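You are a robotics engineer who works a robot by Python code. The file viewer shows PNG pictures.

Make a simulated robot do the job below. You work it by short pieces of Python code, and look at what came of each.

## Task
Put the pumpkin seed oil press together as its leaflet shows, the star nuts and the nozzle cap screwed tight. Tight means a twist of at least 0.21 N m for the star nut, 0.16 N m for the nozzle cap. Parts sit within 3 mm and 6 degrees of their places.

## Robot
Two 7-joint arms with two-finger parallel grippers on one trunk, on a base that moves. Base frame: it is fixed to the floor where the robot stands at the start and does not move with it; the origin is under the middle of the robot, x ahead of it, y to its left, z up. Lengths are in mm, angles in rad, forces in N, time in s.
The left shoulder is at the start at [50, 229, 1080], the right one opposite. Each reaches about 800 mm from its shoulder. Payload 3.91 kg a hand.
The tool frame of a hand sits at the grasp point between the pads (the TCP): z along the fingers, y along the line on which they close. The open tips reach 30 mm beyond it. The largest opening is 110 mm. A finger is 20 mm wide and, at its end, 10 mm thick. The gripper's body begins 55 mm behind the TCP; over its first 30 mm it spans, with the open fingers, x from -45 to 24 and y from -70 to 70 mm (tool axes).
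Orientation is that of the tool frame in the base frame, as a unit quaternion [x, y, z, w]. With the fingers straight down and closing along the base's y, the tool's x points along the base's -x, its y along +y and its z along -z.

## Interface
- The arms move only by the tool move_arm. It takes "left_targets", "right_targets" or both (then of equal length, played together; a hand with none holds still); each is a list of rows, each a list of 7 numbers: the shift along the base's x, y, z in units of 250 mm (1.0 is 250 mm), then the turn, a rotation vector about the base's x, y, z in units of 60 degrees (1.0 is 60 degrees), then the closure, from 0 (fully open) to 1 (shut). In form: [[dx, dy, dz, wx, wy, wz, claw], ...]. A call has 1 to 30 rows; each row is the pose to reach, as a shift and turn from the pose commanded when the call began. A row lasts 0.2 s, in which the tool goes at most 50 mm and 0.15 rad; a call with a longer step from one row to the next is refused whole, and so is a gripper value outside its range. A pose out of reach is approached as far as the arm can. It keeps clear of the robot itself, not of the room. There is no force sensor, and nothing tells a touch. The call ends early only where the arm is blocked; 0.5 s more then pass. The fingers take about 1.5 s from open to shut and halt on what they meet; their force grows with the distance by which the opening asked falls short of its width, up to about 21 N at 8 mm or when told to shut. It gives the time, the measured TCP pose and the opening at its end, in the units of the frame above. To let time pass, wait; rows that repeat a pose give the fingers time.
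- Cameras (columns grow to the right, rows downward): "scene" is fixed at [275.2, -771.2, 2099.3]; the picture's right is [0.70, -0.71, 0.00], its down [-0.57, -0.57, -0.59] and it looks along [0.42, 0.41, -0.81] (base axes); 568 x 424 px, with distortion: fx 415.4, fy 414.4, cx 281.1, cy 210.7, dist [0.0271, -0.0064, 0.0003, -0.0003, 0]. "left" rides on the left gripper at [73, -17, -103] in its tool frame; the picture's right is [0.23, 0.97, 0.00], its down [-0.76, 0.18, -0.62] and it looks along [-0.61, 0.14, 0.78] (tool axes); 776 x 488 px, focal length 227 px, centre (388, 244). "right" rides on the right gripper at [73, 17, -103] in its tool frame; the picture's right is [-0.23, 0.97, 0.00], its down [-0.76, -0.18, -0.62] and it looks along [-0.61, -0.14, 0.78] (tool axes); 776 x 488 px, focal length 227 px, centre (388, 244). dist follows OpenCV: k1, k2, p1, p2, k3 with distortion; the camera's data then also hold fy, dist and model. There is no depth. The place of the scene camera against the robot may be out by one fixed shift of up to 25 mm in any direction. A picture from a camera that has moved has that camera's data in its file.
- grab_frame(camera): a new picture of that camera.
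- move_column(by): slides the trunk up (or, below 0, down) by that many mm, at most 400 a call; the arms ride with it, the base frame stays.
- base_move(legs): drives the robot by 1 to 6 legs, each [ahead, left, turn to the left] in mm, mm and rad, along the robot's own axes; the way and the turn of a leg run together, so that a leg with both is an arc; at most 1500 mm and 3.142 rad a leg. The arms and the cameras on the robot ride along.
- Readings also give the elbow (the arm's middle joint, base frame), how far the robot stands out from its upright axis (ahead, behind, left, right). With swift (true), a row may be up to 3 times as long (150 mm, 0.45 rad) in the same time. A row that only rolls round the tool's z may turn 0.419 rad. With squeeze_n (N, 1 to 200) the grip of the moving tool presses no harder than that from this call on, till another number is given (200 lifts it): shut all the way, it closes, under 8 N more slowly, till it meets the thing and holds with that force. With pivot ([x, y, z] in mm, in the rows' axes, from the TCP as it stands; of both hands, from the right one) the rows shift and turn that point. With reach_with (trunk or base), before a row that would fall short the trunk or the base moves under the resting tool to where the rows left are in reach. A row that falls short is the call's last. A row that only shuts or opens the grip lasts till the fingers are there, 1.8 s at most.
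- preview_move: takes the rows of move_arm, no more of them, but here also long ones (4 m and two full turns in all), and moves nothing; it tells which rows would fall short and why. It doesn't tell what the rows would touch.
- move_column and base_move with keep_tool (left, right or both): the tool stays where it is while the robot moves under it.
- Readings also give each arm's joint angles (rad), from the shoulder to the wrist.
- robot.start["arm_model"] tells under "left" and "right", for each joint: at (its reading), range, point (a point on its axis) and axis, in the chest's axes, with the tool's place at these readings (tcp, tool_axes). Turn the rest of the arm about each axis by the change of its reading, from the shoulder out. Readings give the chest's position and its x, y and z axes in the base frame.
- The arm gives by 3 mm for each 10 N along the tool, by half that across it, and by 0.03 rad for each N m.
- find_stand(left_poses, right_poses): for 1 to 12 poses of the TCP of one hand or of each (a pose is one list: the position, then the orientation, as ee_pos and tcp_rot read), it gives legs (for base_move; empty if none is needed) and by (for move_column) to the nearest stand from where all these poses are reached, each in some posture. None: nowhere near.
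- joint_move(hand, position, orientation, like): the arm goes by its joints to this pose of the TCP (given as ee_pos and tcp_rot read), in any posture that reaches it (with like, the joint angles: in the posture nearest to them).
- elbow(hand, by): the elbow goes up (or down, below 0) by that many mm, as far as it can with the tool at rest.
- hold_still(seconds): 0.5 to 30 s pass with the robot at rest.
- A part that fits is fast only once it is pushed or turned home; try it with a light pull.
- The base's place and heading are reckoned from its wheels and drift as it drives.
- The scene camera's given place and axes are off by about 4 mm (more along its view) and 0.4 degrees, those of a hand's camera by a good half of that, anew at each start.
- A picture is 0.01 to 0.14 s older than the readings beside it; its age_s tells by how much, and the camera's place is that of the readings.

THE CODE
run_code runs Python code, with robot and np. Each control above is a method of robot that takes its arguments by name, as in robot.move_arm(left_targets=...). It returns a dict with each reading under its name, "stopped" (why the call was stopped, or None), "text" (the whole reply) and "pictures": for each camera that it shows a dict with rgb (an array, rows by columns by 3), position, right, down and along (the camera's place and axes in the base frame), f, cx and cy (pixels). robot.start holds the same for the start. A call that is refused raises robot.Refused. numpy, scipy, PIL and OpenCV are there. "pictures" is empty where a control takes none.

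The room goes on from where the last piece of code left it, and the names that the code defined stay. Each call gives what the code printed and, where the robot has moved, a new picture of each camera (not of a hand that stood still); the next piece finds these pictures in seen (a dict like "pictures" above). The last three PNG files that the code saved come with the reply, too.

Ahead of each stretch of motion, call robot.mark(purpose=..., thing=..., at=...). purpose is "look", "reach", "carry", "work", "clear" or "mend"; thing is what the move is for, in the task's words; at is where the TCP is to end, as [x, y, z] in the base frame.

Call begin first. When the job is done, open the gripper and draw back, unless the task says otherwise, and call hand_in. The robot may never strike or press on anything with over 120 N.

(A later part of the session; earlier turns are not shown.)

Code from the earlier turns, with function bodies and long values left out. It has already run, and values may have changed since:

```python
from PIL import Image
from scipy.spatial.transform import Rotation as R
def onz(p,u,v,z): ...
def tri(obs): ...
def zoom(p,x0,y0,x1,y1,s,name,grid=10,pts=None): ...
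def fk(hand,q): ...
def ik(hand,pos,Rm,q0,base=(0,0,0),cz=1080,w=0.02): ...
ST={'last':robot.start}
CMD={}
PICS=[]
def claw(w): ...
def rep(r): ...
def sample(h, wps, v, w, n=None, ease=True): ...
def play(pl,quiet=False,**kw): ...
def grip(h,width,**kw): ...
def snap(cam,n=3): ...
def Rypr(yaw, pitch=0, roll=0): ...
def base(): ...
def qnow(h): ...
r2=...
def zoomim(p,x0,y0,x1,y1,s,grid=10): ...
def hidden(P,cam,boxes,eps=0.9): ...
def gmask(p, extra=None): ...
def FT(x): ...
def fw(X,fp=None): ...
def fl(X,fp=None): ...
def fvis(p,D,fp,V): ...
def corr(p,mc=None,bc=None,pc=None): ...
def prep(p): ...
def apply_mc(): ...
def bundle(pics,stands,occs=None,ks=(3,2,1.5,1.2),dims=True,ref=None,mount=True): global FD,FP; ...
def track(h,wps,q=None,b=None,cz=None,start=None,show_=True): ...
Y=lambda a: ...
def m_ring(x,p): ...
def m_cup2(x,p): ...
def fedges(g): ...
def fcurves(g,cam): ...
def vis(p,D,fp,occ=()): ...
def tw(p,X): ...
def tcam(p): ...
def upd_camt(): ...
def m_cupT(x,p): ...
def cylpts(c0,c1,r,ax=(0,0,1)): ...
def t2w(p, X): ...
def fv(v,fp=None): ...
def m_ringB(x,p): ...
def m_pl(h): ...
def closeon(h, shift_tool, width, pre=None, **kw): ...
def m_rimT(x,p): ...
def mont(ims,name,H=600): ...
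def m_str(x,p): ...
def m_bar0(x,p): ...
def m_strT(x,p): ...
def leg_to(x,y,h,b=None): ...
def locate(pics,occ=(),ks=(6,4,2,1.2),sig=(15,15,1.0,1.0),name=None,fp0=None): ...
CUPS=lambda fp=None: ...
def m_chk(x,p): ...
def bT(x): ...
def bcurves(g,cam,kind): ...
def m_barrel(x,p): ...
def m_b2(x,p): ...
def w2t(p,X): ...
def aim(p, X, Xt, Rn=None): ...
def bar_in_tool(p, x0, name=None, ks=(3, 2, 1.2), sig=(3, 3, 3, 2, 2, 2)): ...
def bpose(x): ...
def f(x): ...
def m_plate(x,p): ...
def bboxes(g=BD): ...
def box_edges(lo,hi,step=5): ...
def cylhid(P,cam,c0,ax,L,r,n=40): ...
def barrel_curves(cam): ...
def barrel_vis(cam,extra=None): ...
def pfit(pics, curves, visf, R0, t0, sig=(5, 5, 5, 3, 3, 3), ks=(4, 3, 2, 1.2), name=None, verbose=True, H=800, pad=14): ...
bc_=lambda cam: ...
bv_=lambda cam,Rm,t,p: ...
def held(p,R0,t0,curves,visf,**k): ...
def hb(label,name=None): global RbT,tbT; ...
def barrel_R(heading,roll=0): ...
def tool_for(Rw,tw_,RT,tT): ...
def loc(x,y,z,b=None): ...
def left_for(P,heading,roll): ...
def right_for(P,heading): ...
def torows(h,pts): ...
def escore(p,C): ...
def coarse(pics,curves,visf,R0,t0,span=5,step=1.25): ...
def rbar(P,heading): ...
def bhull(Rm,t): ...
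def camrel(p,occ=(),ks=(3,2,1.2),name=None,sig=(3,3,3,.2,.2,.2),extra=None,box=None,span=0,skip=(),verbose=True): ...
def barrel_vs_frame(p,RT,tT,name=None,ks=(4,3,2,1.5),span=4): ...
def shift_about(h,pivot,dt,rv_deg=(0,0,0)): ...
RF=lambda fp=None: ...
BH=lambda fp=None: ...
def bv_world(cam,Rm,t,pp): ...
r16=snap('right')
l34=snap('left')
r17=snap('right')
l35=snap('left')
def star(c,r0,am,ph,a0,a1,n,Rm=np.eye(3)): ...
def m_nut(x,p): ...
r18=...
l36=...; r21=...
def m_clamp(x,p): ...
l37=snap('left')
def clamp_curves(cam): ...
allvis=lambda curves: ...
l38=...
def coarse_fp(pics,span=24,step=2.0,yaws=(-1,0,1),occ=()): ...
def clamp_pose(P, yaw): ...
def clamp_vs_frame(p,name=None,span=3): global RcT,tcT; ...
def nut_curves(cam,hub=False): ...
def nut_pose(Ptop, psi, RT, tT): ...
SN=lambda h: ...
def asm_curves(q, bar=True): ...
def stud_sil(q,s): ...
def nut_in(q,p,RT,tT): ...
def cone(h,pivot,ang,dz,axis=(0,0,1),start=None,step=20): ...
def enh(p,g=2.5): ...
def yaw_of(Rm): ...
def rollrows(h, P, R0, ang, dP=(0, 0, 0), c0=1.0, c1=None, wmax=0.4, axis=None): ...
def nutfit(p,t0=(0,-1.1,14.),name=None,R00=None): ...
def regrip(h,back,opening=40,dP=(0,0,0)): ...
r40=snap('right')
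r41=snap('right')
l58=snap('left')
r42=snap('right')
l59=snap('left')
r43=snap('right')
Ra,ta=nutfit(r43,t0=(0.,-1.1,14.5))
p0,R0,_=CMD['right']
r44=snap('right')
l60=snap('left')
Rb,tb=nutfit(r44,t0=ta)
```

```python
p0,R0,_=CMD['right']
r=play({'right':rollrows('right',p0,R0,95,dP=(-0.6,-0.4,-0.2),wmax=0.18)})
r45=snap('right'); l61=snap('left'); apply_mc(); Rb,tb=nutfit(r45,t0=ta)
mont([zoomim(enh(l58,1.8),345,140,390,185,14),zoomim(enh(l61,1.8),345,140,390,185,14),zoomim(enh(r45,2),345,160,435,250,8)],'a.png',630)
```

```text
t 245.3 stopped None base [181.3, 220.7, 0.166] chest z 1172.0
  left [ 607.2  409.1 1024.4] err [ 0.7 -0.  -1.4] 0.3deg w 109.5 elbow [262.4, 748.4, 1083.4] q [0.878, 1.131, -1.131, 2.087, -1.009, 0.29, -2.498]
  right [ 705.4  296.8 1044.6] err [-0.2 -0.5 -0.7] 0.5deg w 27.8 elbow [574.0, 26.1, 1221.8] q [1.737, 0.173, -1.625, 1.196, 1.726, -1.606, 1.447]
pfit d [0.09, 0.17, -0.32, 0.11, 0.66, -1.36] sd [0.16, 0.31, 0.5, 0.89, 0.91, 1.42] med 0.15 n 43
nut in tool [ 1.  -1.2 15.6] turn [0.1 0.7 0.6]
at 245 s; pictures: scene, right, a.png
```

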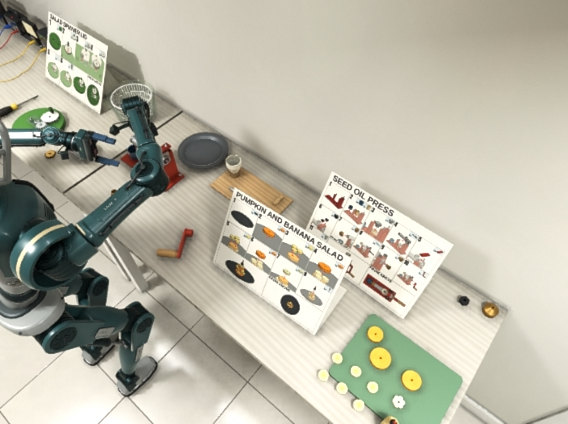

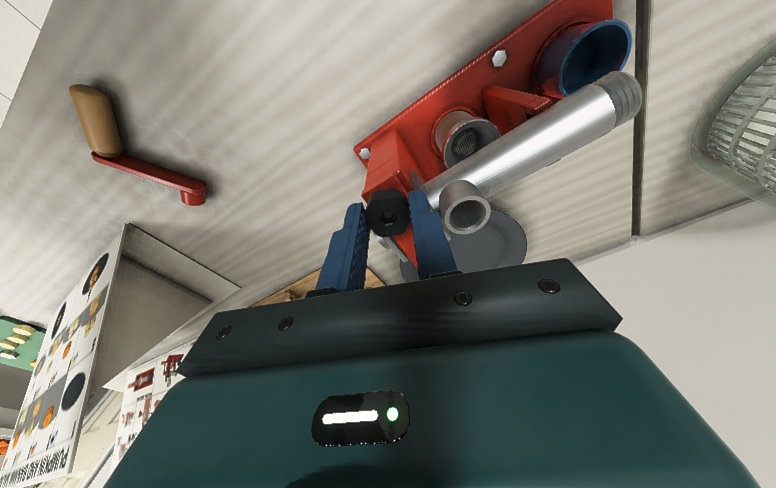

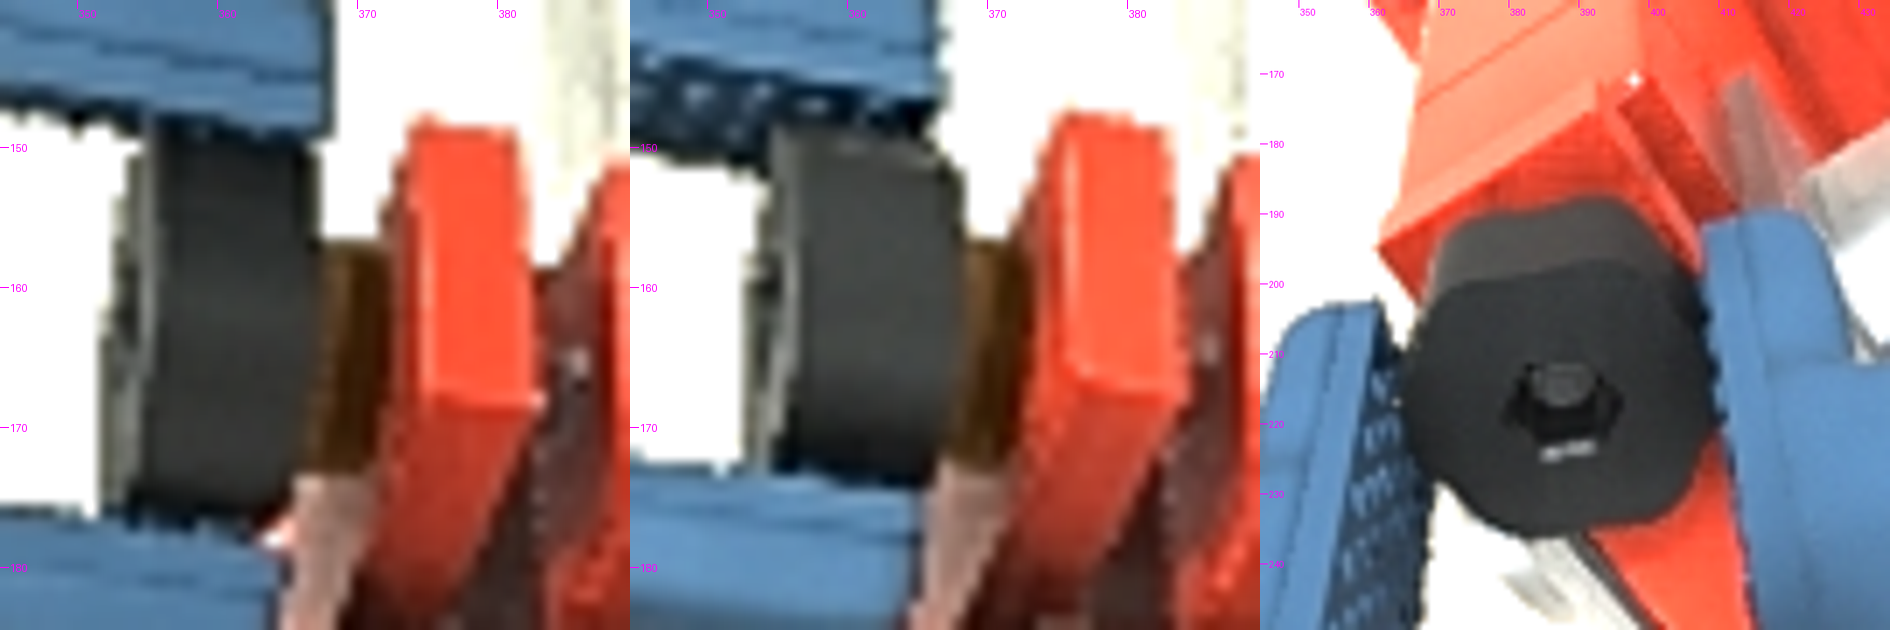

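```python
mont([zoomim(enh(p,1.3),340,140,395,215,10) for p in (l58,l60,l61)],'a.png',750)
a=l58['rgb'].astype(float); b=l61['rgb'].astype(float)
d=dict(l61); d['rgb']=np.clip(128+(b-a)*2,0,255)
zoom(d,330,130,430,240,8,'b.png')
```

```text
at 245 s; pictures: a.png, b.png
```

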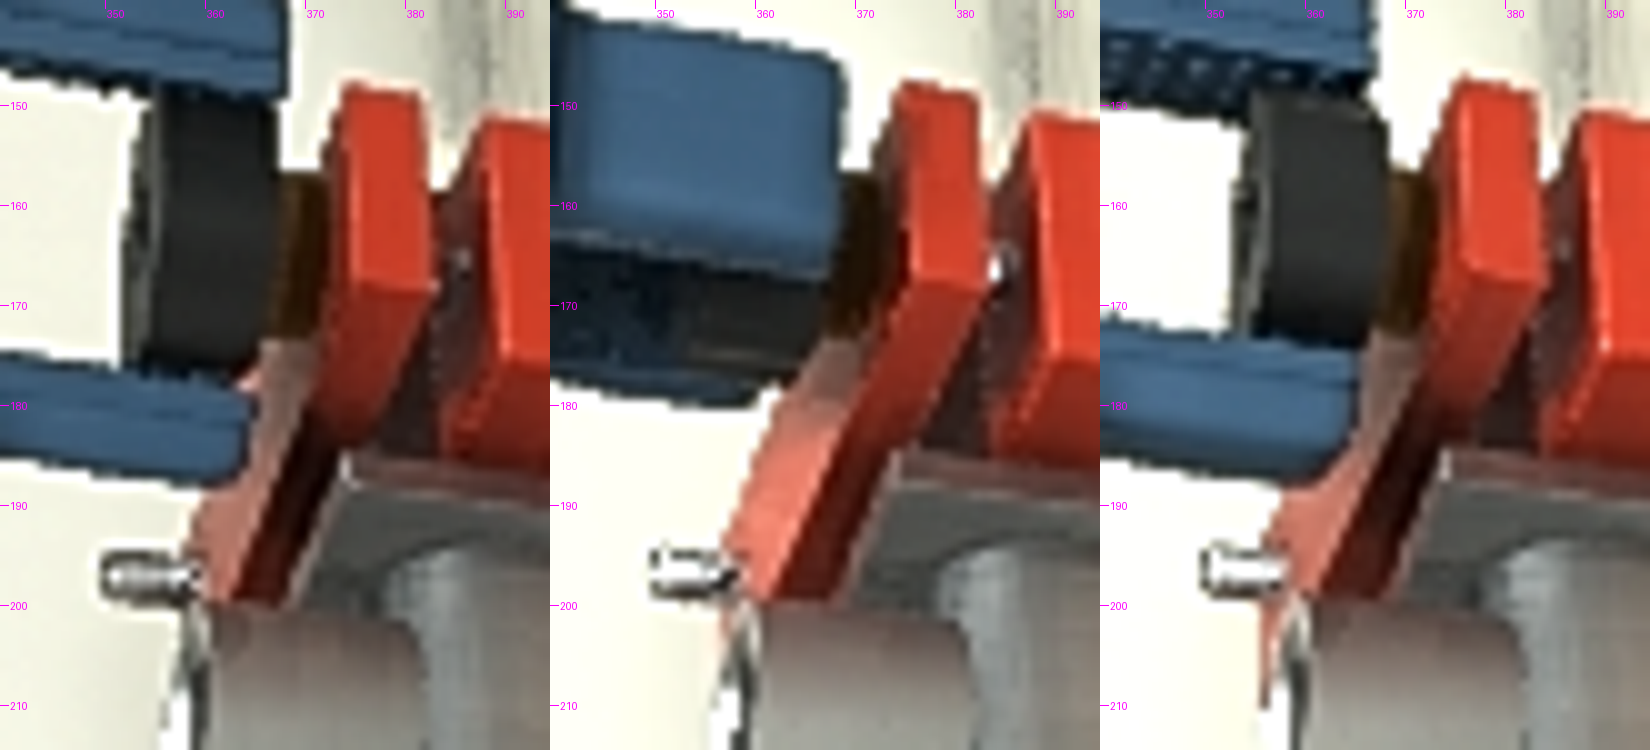

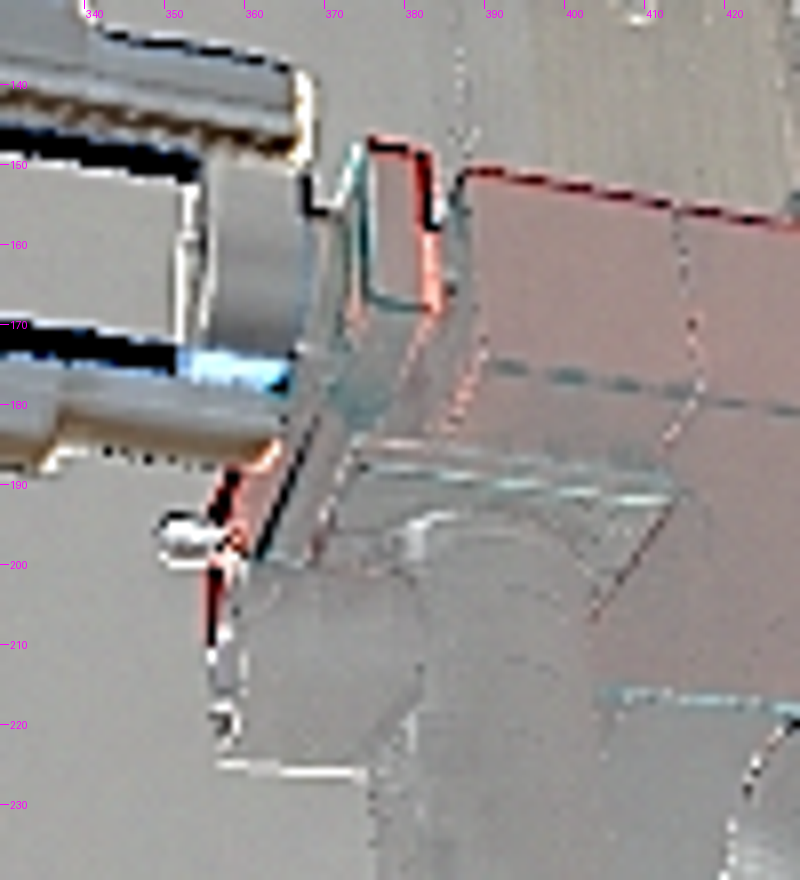

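```python
p0,R0,_=CMD['right']
r=play({'right':rollrows('right',p0,R0,30,dP=(0,0,0),wmax=0.12)})
r46=snap('right'); l62=snap('left'); apply_mc(); Rb,tb=nutfit(r46,t0=tb)
mont([zoomim(enh(l61,1.3),340,140,395,215,10),zoomim(enh(l62,1.3),340,140,395,215,10),zoomim(enh(r46,2),345,160,435,250,8)],'a.png',700)
```

```text
t 246.7 stopped None base [181.3, 220.7, 0.166] chest z 1176.7
  left [ 607.4  409.  1024.3] err [ 0.9 -0.1 -1.5] 0.3deg w 109.5 elbow [262.5, 747.1, 1087.8] q [0.862, 1.126, -1.126, 2.084, -1.004, 0.288, -2.515]
  right [ 705.3  296.6 1044.5] err [-0.3 -0.7 -0.8] 0.3deg w 27.8 elbow [574.8, 26.6, 1227.8] q [1.74, 0.171, -1.642, 1.196, 1.737, -1.593, 1.97]
pfit d [-0.2, 0.17, -0.14, -0.25, 0.14, 7.62] sd [0.17, 0.29, 0.49, 0.89, 0.95, 1.35] med 0.12 n 42
nut in tool [ 0.8 -1.  15.7] turn [-0.2  0.2 -2.4]
at 247 s; pictures: scene, right, a.png
```

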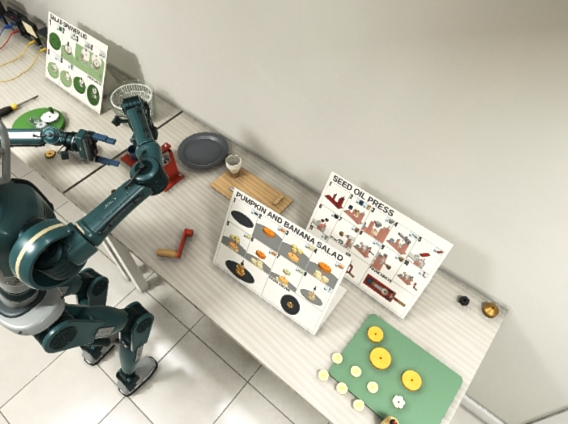

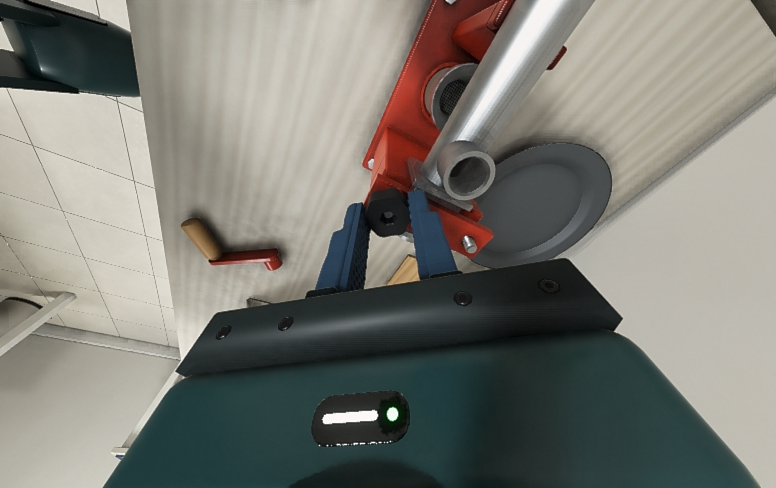

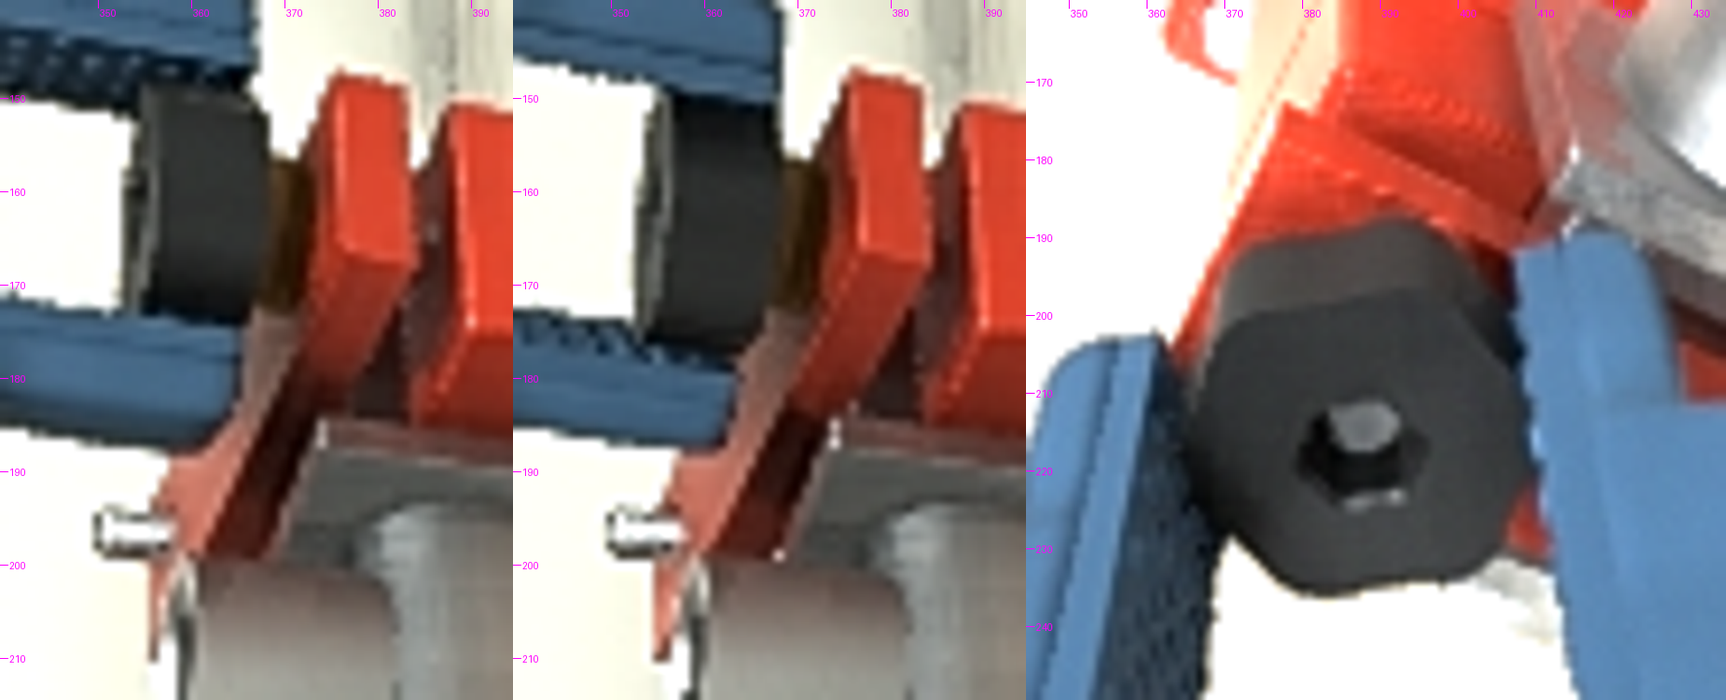

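```python
p0,R0,_=CMD['right']
robot.mark(purpose='mend',thing='star nut',at=[float(x) for x in p0+[0,0,0.8]])
r=play({'right':rollrows('right',p0,R0,-240,dP=(0,0,0.8),wmax=0.3)})
r47=snap('right'); l63=snap('left'); apply_mc(); Rb,tb=nutfit(r47,t0=tb)
mont([zoomim(enh(l58,1.3),340,140,395,215,10),zoomim(enh(l63,1.3),340,140,395,215,10),zoomim(enh(r47,2),345,160,435,250,8)],'a.png',700)
```

```text
t 250.3 stopped None base [181.2, 220.6, 0.166] chest z 1173.5
  left [ 606.8  408.7 1024.5] err [ 0.3 -0.4 -1.3] 0.2deg w 109.5 elbow [263.3, 748.1, 1083.8] q [0.869, 1.127, -1.127, 2.086, -1.005, 0.288, -2.508]
  right [ 706.2  296.7 1046.6] err [ 0.6 -0.6  0.5] 0.2deg w 27.8 elbow [575.1, 27.1, 1208.5] q [1.674, 0.171, -1.527, 1.19, 1.644, -1.665, -2.213]
pfit d [-0.07, -0.1, 0.21, -0.05, -0.6, 2.85] sd [0.21, 0.82, 1.19, 0.99, 0.93, 0.0] med 0.26 n 26
nut in tool [ 0.9 -0.9 15.5] turn [-0.1 -0.6 -7.1]
at 250 s; pictures: scene, right, a.png
```

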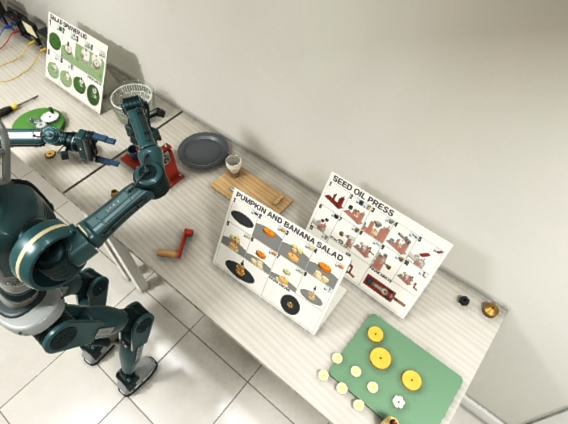

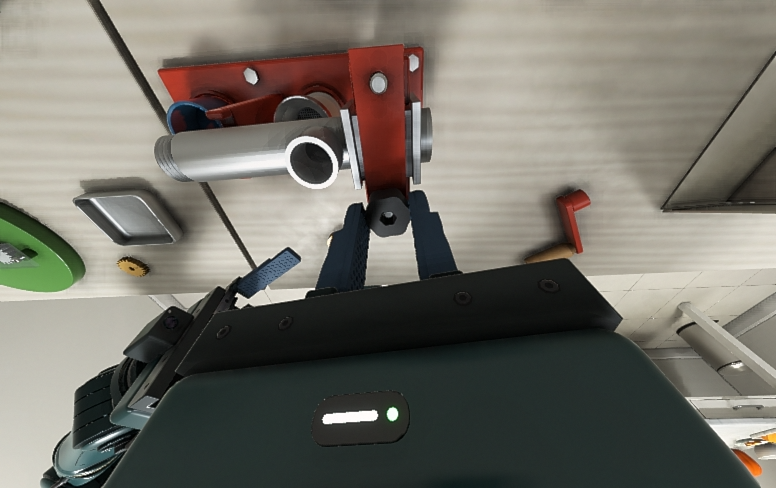

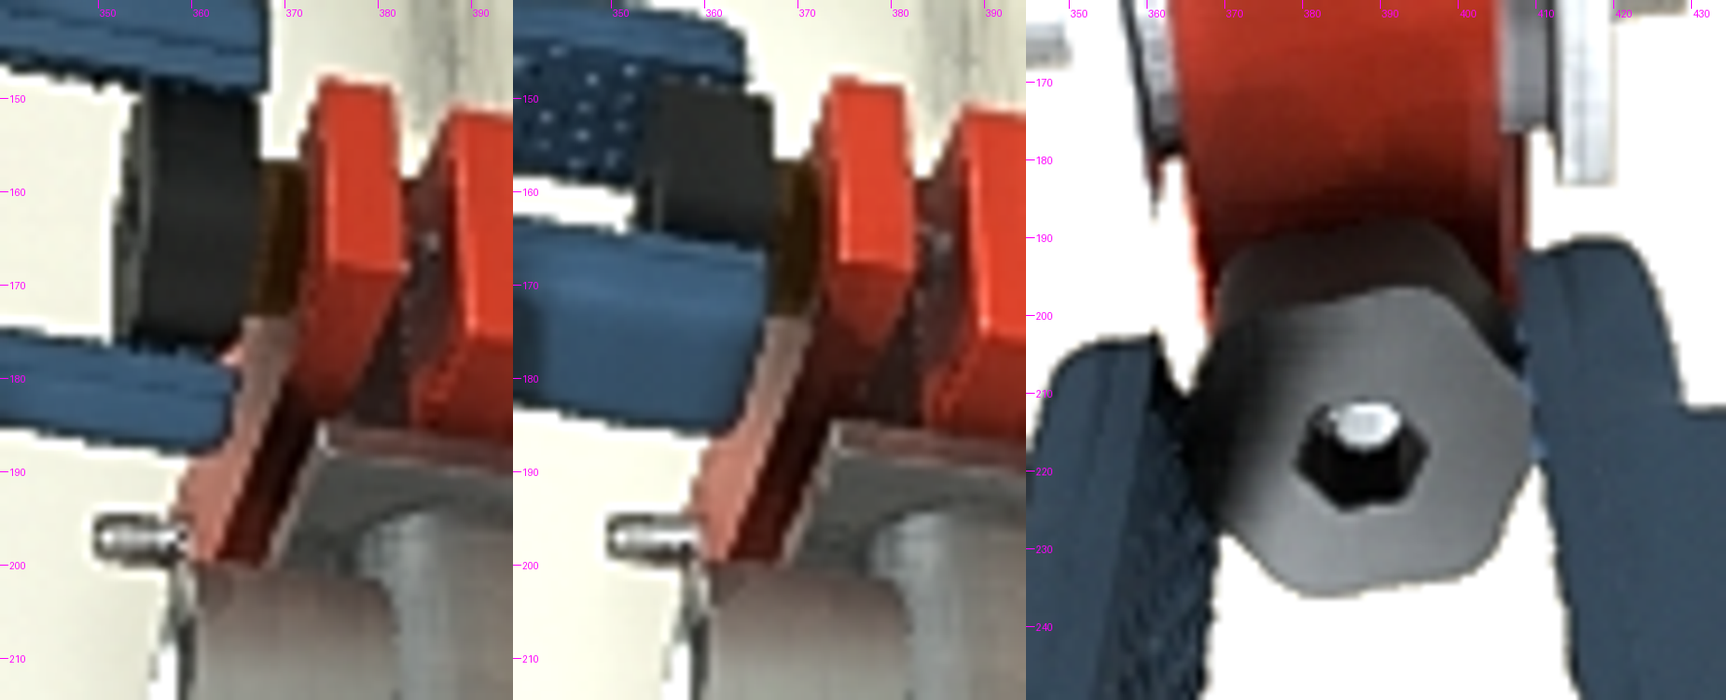

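```python
Image.fromarray(np.clip(r17['rgb'],0,255).astype(np.uint8)).resize((1552,976),Image.BICUBIC).save('a.png')
print(r17['base'],r17['tp'],r17['position'])
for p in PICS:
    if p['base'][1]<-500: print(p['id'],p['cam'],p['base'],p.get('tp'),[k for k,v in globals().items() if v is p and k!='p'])
Image.fromarray(np.clip(r2['rgb'],0,255).astype(np.uint8)).resize((1552,976),Image.BICUBIC).save('b.png')
```

```text
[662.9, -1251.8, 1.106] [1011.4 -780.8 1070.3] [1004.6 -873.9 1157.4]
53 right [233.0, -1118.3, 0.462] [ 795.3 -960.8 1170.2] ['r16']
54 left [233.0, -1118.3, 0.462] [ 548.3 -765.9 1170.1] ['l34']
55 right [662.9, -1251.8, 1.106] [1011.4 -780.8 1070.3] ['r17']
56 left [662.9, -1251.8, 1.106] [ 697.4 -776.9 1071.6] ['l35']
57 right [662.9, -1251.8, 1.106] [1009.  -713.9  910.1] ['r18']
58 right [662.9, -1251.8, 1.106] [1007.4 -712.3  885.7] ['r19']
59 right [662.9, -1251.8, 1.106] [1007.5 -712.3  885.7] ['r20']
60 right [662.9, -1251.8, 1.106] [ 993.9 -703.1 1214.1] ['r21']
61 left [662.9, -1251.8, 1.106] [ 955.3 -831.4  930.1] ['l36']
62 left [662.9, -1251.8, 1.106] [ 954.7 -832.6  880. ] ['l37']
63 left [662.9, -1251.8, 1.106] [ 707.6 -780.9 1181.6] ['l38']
at 250 s; pictures: a.png, b.png
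```

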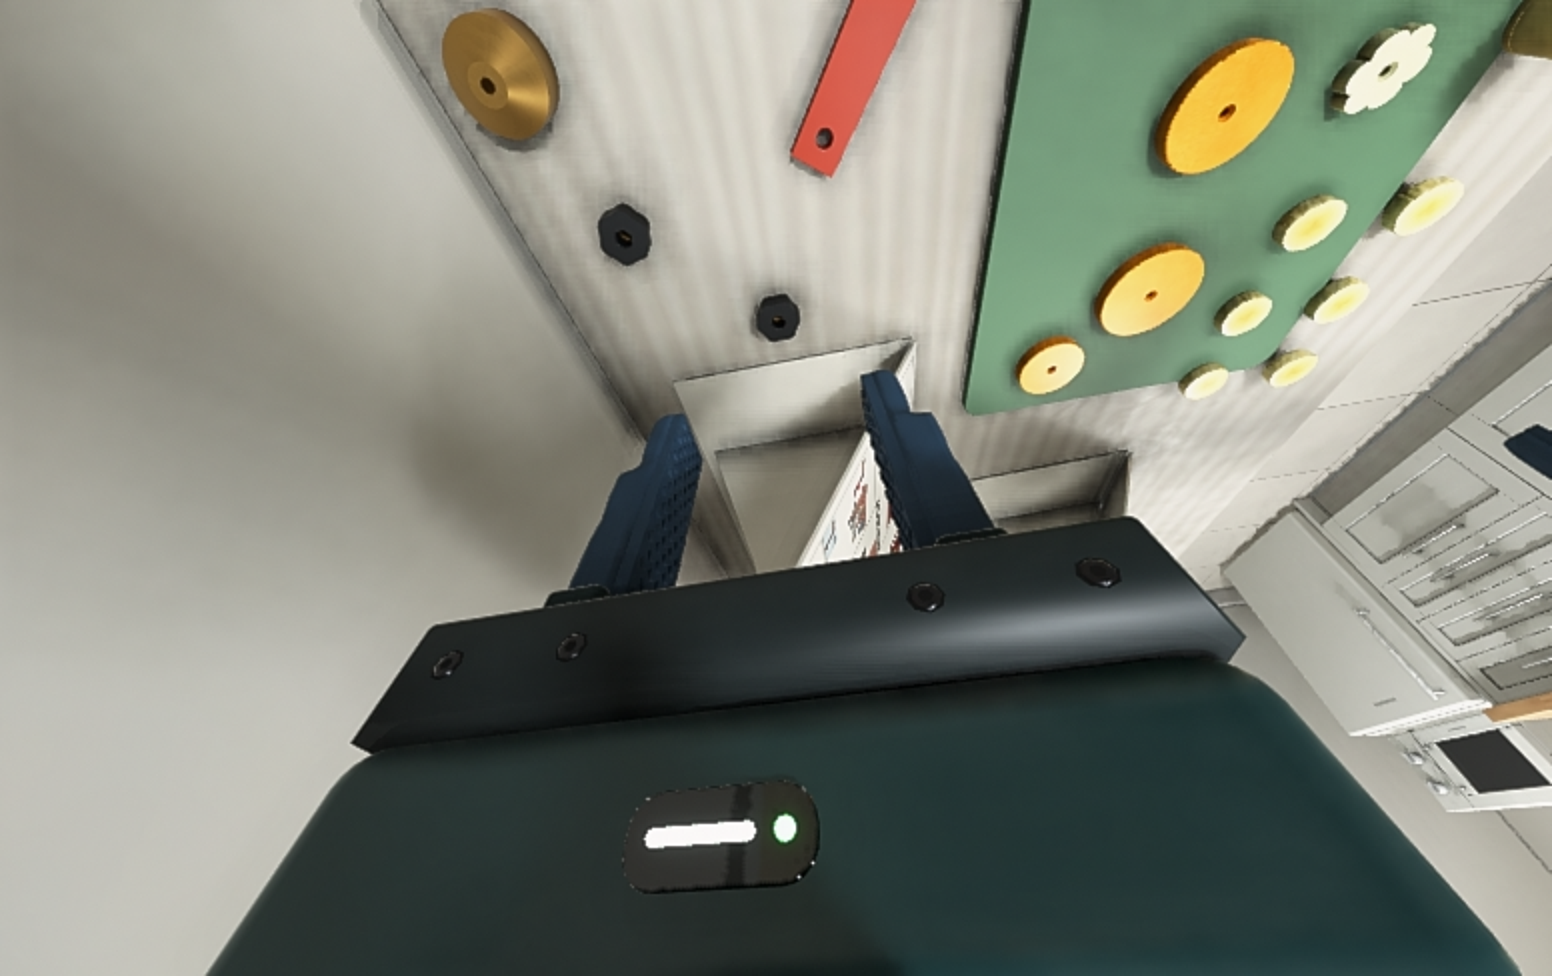

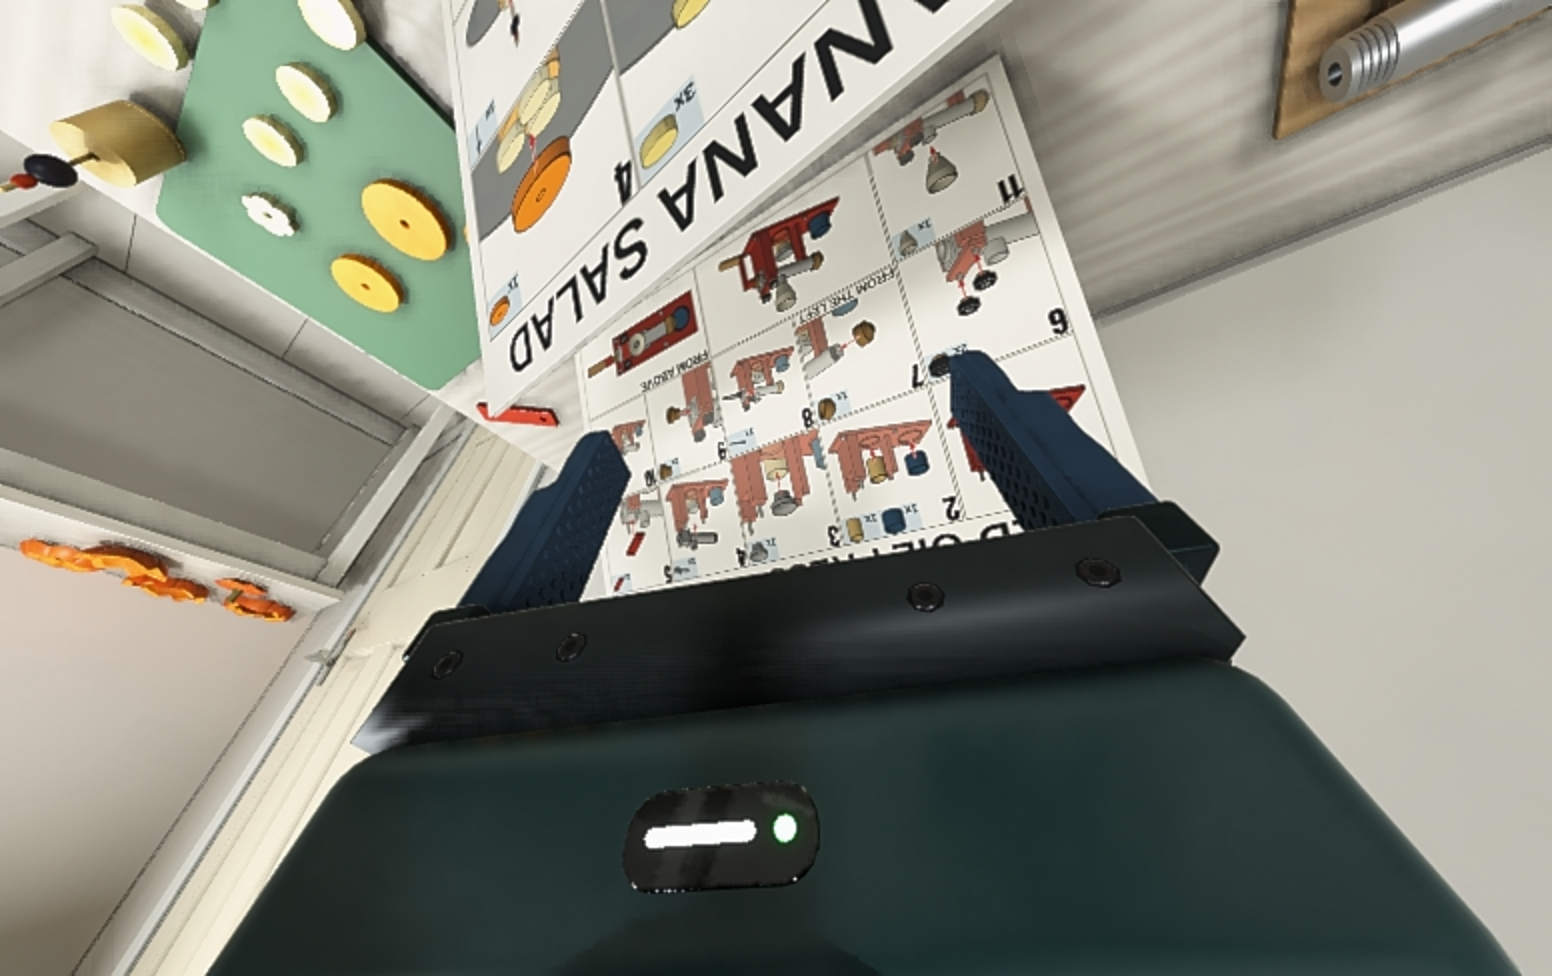

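```python
def full(p,s=1): return Image.fromarray(np.clip(p['rgb'],0,255).astype(np.uint8)).resize((int(p['rgb'].shape[1]*s),int(p['rgb'].shape[0]*s)),Image.BICUBIC)
def grid4(ps,name):
    W,H=776,488; im=Image.new('RGB',(2*W,H*((len(ps)+1)//2)))
    for i,p in enumerate(ps): im.paste(full(p),((i%2)*W,(i//2)*H))
    im.save(name)
grid4([r18,r21,l35,l36],'a.png'); grid4([l37,l38,r16,l34],'b.png')
```

```text
at 250 s; pictures: a.png, b.png
```

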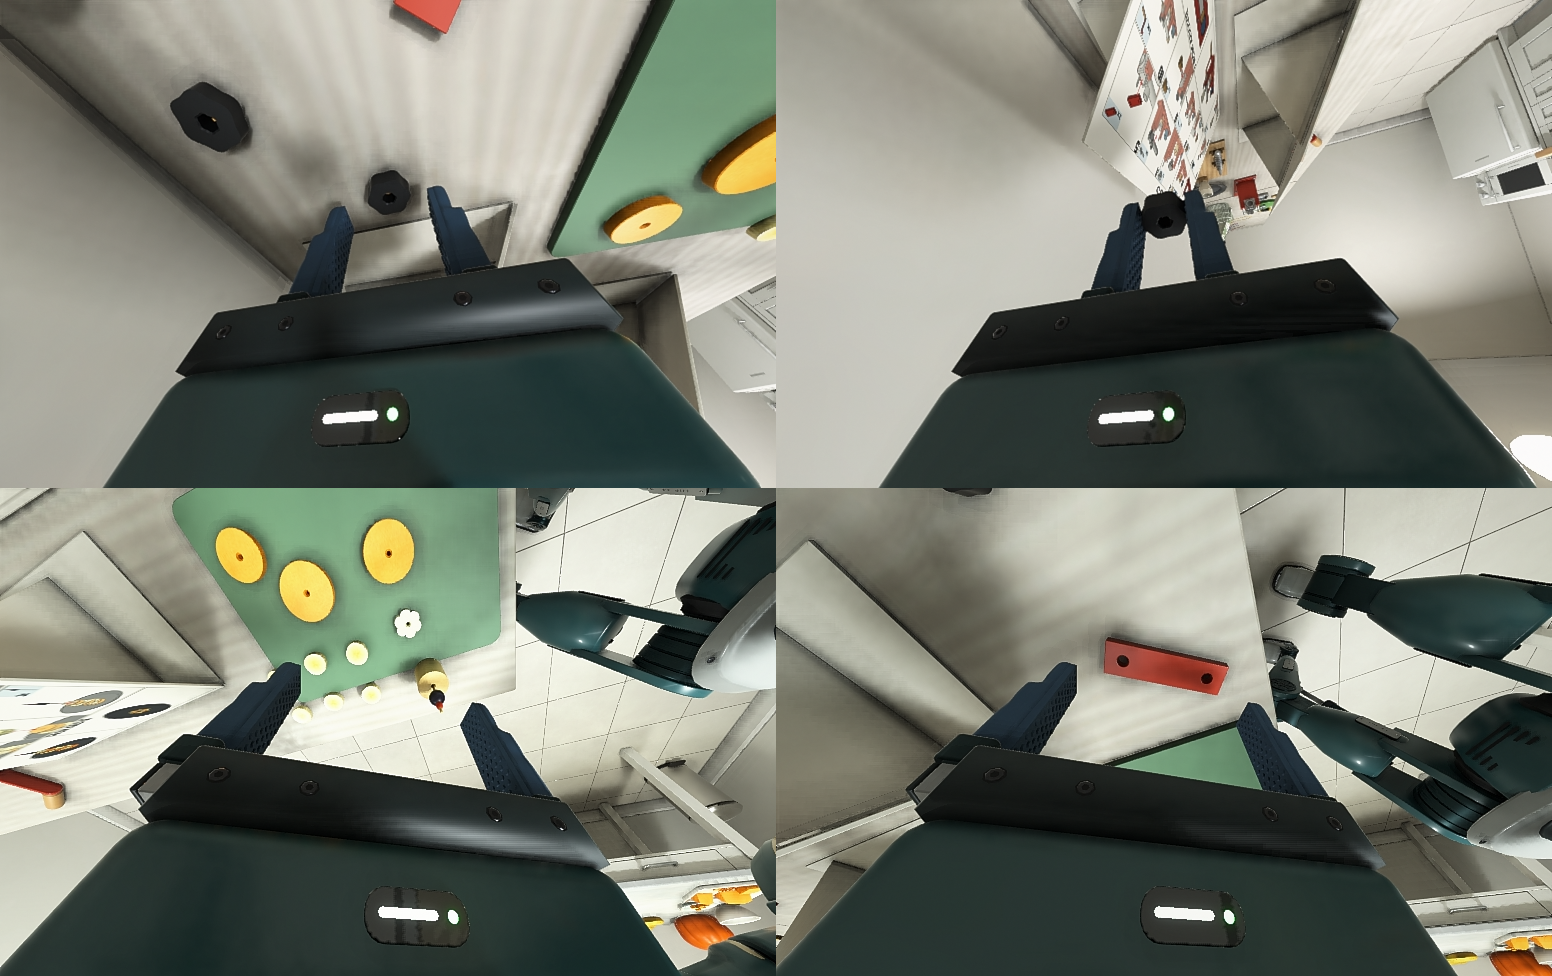

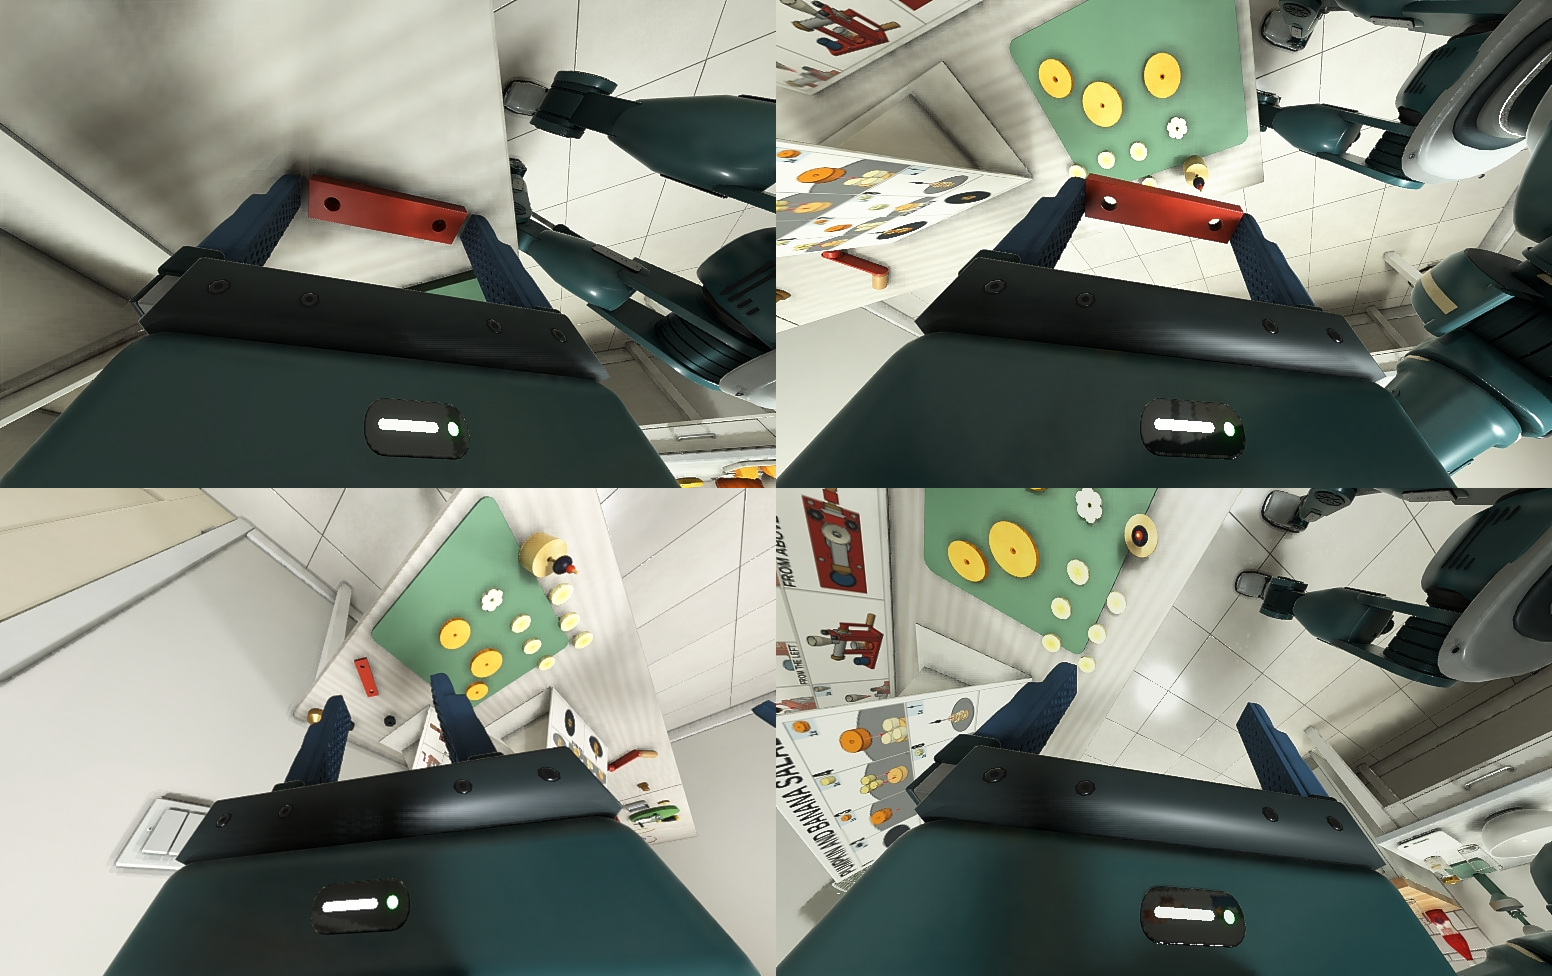

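```python
n2=tri([(r17,624.5/2-0.25,238/2-0.25),(r18,207,122)]); print('nut2',n2)
print('nut2 onz',onz(r17,312,118.7,870),onz(r18,207,122,870))
print('cap top',onz(r17,243.7,42.7,880), onz(r17,243.7,42.7,875))
print('table back edge',onz(r17,190,0,850),onz(r17,322,220,850),onz(r18,10,33,850),onz(r18,288,285,850))
print('table end',onz(l36,1237-776,0,850),onz(l36,1275-776,700-488,850),onz(l35,516,0,850),onz(l35,515,690-488,850))
print('leaflet foot',onz(r17,337,190,850),onz(r17,457,169,850))
print(ST['last'].keys())
print({k:v for k,v in ST['last'].items() if 'stand' in k or 'out' in k})
```

```text
nut2 (array([1089.8, -772.7,  875.3]), [0.7, 0.7])
nut2 onz [1091.2 -771.6  870. ] [1094.  -770.6  870. ]
cap top [1125.7 -844.9  880. ] [1127.9 -844.4  875. ]
table back edge [1169.  -874.4  850. ] [1141.7 -592.9  850. ] [1167.2 -814.7  850. ] [1152.  -579.3  850. ]
table end [1036.5 -902.9  850. ] [ 889.5 -919.2  850. ] [ 786.3 -927.7  850. ] [ 553.5 -951.   850. ]
leaflet foot [1096.2 -654.4  850. ] [ 904.  -667.2  850. ]
dict_keys(['stopped', 'text', 'time_s', 'left_ee_pos', 'left_tcp_rot', 'left_width', 'left_joint angles', 'left_elbow', 'right_ee_pos', 'right_tcp_rot', 'right_width', 'right_joint angles', 'right_elbow', "right joints allow a turn about the tool's z of", 'trunk travel left (down, up)', 'robot x, y, heading', 'stands out', 'chest position', 'chest axes', 'pictures'])
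{"right joints allow a turn about the tool's z of": [5.236, -0.698], 'stands out': [630.0, 295.0, 570.0, 325.0]}
at 250 s; pictures: none, as the robot has not moved
```

```python
N2=np.array([1091.,-772,885]); CP=np.array([1126.,-845,884])
def wall(p): return (1115-0.1*p[1]-p[0])/np.hypot(1,0.1)
qr=np.array([1.7,0.3,-1.55,1.2,1.7,-1.6,-0.2]); 
for b in [(663,-1252,1.106),(690,-1230,1.15),(710,-1215,1.2),(730,-1200,1.25)]:
  for cz in (1160,1100):
    for psi in (90,):
        q,e1,e2=ik('right',N2,Y(psi),qr,b,cz)
        el=R.from_euler('z',b[2]).apply(fk('right',q)[2][3])+[b[0],b[1],cz]
        print('R',b,cz,psi,np.round(q,2).tolist(),'%.1f %.3f'%(e1,e2),el,'wall %.0f'%wall(el))
for b in [(630,-1195,0.35),(620,-1180,0.2),(660,-1200,0.5),(700,-1210,0.65)]:
  for cz in (1160,):
    for ql in (np.array([1.85,0.59,1.2,1.77,1.2,2.0,1.8]),qnow('left')):
        q,e1,e2=ik('left',CP,Y(5.7),ql,b,cz)
        el=R.from_euler('z',b[2]).apply(fk('left',q)[2][3])+[b[0],b[1],cz]
        print('L',b,cz,np.round(q,2).tolist(),'%.1f %.3f'%(e1,e2),el)
print(robot.start['arm_model']['left']['at'],robot.start['arm_model']['left']['range'])
```

```text
R (663, -1252, 1.106) 1160 90 [1.46, 0.27, -1.67, 0.77, 1.59, -1.4, 0.04] 0.0 0.000 [ 1082.3 -1068.6  1124.2] wall 139
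R (663, -1252, 1.106) 1100 90 [1.56, 0.3, -1.65, 0.83, 1.62, -1.5, 0.06] 0.0 0.000 [ 1089.8 -1072.1  1094.4] wall 132
R (690, -1230, 1.15) 1160 90 [1.47, 0.45, -1.68, 1.1, 1.56, -1.39, 0.24] 0.0 0.000 [ 1142.  -1063.5  1128.6] wall 79
R (690, -1230, 1.15) 1100 90 [1.57, 0.47, -1.65, 1.14, 1.6, -1.49, 0.26] 0.0 0.000 [ 1147.1 -1066.6  1097.6] wall 74
R (710, -1215, 1.2) 1160 90 [1.47, 0.57, -1.69, 1.3, 1.53, -1.39, 0.37] 0.0 0.000 [ 1179.6 -1053.9  1131. ] wall 41
R (710, -1215, 1.2) 1100 90 [1.57, 0.59, -1.66, 1.34, 1.59, -1.49, 0.38] 0.0 0.000 [ 1183.9 -1057.   1099.1] wall 37
R (730, -1200, 1.25) 1160 90 [1.47, 0.68, -1.69, 1.48, 1.51, -1.38, 0.49] 0.0 0.000 [ 1212.1 -1041.2  1132.5] wall 7
R (730, -1200, 1.25) 1100 90 [1.58, 0.69, -1.66, 1.51, 1.58, -1.49, 0.5] 0.0 0.000 [ 1216.  -1044.4  1099.9] wall 3
L (630, -1195, 0.35) 1160 [1.78, -0.38, 2.55, 0.92, 0.79, 1.09, 2.67] 14.8 0.031 [ 905.7 -962.4 1206. ]
L (630, -1195, 0.35) 1160 [1.49, 0.38, -1.72, 1.05, -1.55, 1.37, -2.72] 0.0 0.000 [ 840.7 -770.2 1132.5]
L (620, -1180, 0.2) 1160 [1.89, -0.38, 2.53, 1.24, 0.9, 0.96, 2.56] 0.0 0.000 [ 920.8 -992.4 1237. ]
L (620, -1180, 0.2) 1160 [1.47, 0.6, -1.68, 1.24, -1.6, 1.38, -2.6] 0.0 0.000 [ 851.3 -736.5 1130.6]
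L (660, -1200, 0.5) 1160 [1.63, -0.38, 2.55, 0.52, 0.68, 1.28, 2.8] 34.3 0.072 [ 901.  -927.1 1160.9]
L (660, -1200, 0.5) 1160 [1.49, 0.23, -1.74, 1.0, -1.53, 1.37, -2.77] 0.0 0.000 [ 837.6 -784.  1133.1]
L (700, -1210, 0.65) 1160 [1.43, -0.38, 2.37, 0.05, 0.72, 1.48, 2.94] 41.3 0.087 [ 892.4 -904.9 1104.1]
L (700, -1210, 0.65) 1160 [1.5, 0.12, -1.76, 1.01, -1.53, 1.37, -2.8] 0.0 0.000 [ 835.6 -795.2 1134.1]
[1.94779, 0.50911, -1.50151, 1.33308, -1.29992, 1.88775, -2.26177] [[-1.15192, 2.96706], [-0.40143, 2.56563], [-2.56563, 2.56563], [0.03491, 2.51327], [-2.86234, 2.86234], [-2.00713, 2.00713], [-3.00197, 3.00197]]
at 250 s; pictures: none, as the robot has not moved
```

```python
b=base(); hd=np.degrees(b[2])
p0,R0,_=CMD['right']; print(yaw_of(R0))
pR=loc(575,-110,1175); pL=loc(450,240,1175)
psiR=hd+(10-63.4); psiL=hd+(5.7-23)
print(pR,pL,psiR,psiL)
ps0=yaw_of(R0)%360
track('right',[(p0+[0,0,50],R0),((p0+pR)/2+[0,0,40],Y((ps0+psiR)/2)),(pR,Y(psiR))])
track('left',[(pL,Y(psiL))])
```

```text
-165.00000000000006
[ 766.5  207.1 1175. ] [ 585.4  531.7 1175. ] -43.888900600828336 -7.788900600828335
right [ 705.6  297.3 1096.1] [1.75, 0.13, -1.49, 1.11, 1.69, -1.75, -2.23] err 0.0 elbow [ 572.    33.4 1231.6]
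right [ 736.   252.2 1150.5] [1.88, 0.18, -1.55, 0.99, 1.79, -1.8, -0.31] err 0.0 elbow [ 564.    16.5 1267.7]
right [ 766.5  207.1 1175. ] [1.96, 0.21, -1.67, 0.86, 1.87, -1.81, 1.6] err 0.0 elbow [ 556.8    5.6 1288.7]
left [ 585.4  531.7 1175. ] [1.85, 0.82, -1.33, 1.65, -1.33, 1.99, -2.54] err 0.0 elbow [ 370.7  700.6 1239.3]
at 250 s; pictures: none, as the robot has not moved
```

```python
robot.mark(purpose='clear',thing='star nut',at=[float(x) for x in pR])
grip('right',44)
p0,R0,_=CMD['right']
RL=Rypr(psiL,15,0)
up=p0+[0,0,45]
# right: straight up, then roll on the way; left: straight to its travel pose
ptsR=sample('right',[(up,R0,claw(52))],30,0.13,ease=False)
n=len(ptsR)
rr=rollrows('right',up,R0,(ps0-psiR),dP=pR-up,c0=claw(52),c1=claw(56),wmax=0.33)
ptsR=ptsR+rr
ptsL=sample('left',[(pL,RL,claw(80))],40,0.13,n=len(ptsR))
print(len(ptsR),len(ptsL))
r=play({'left':ptsL,'right':ptsR})
```

```text
t 250.8 stopped None base [181.3, 220.7, 0.166] chest z 1173.5
  left [ 607.1  409.  1024.5] err [ 0.6 -0.1 -1.3] 0.3deg w 109.5 elbow [263.3, 748.1, 1083.8] q [0.869, 1.127, -1.127, 2.086, -1.005, 0.288, -2.508]
  right [ 705.8  297.  1045.6] err [ 0.2 -0.3 -0.5] 0.2deg w 43.9 elbow [578.4, 27.1, 1207.6] q [1.674, 0.168, -1.527, 1.187, 1.644, -1.665, -2.217]
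17 17
Traceback (most recent call last):
  File "code129", line 14, in <module>
    r=play({'left':ptsL,'right':ptsR})
  File "code7", line 58, in play
    r=robot.move_arm(**{h+'_targets':torows(h,pl[h][a:b]) for h in pl},**kw)
Refused: row 4 steps farther than a row can; nothing moved
at 251 s; pictures: scene, right
```

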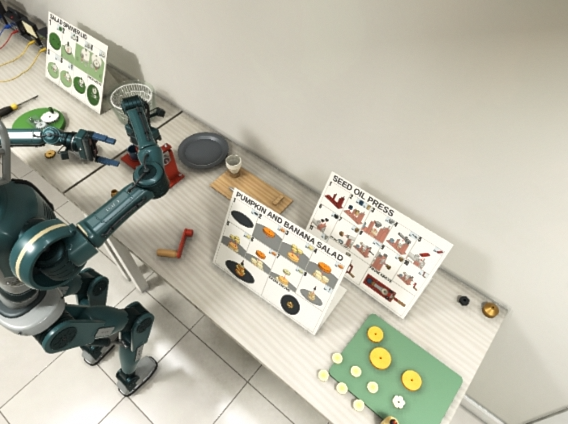

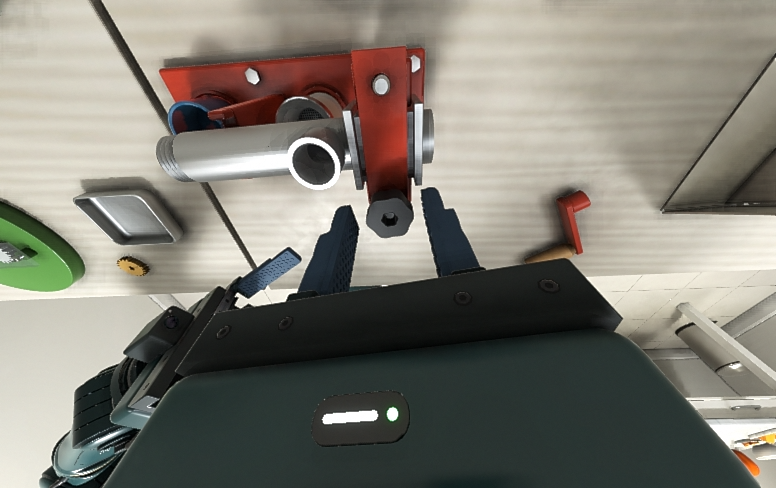

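```python
r=play({'left':ptsL,'right':ptsR},swift=True)
r48=snap('right'); l64=snap('left'); apply_mc()
```

```text
t 254.7 stopped None base [181.3, 220.7, 0.166] chest z 1173.5
  left [ 585.7  530.6 1175.3] err [ 0.3 -1.1  0.3] 0.3deg w 80.4 elbow [343.5, 726.8, 1227.5] q [1.799, 0.929, -1.248, 1.847, -1.449, 1.81, -2.494]
  right [ 765.8  205.7 1174.8] err [-0.7 -1.4 -0.2] 0.2deg w 56.0 elbow [555.8, 3.1, 1285.7] q [1.955, 0.236, -1.653, 0.885, 1.862, -1.813, 1.6]
at 255 s; pictures: scene, right, left
```

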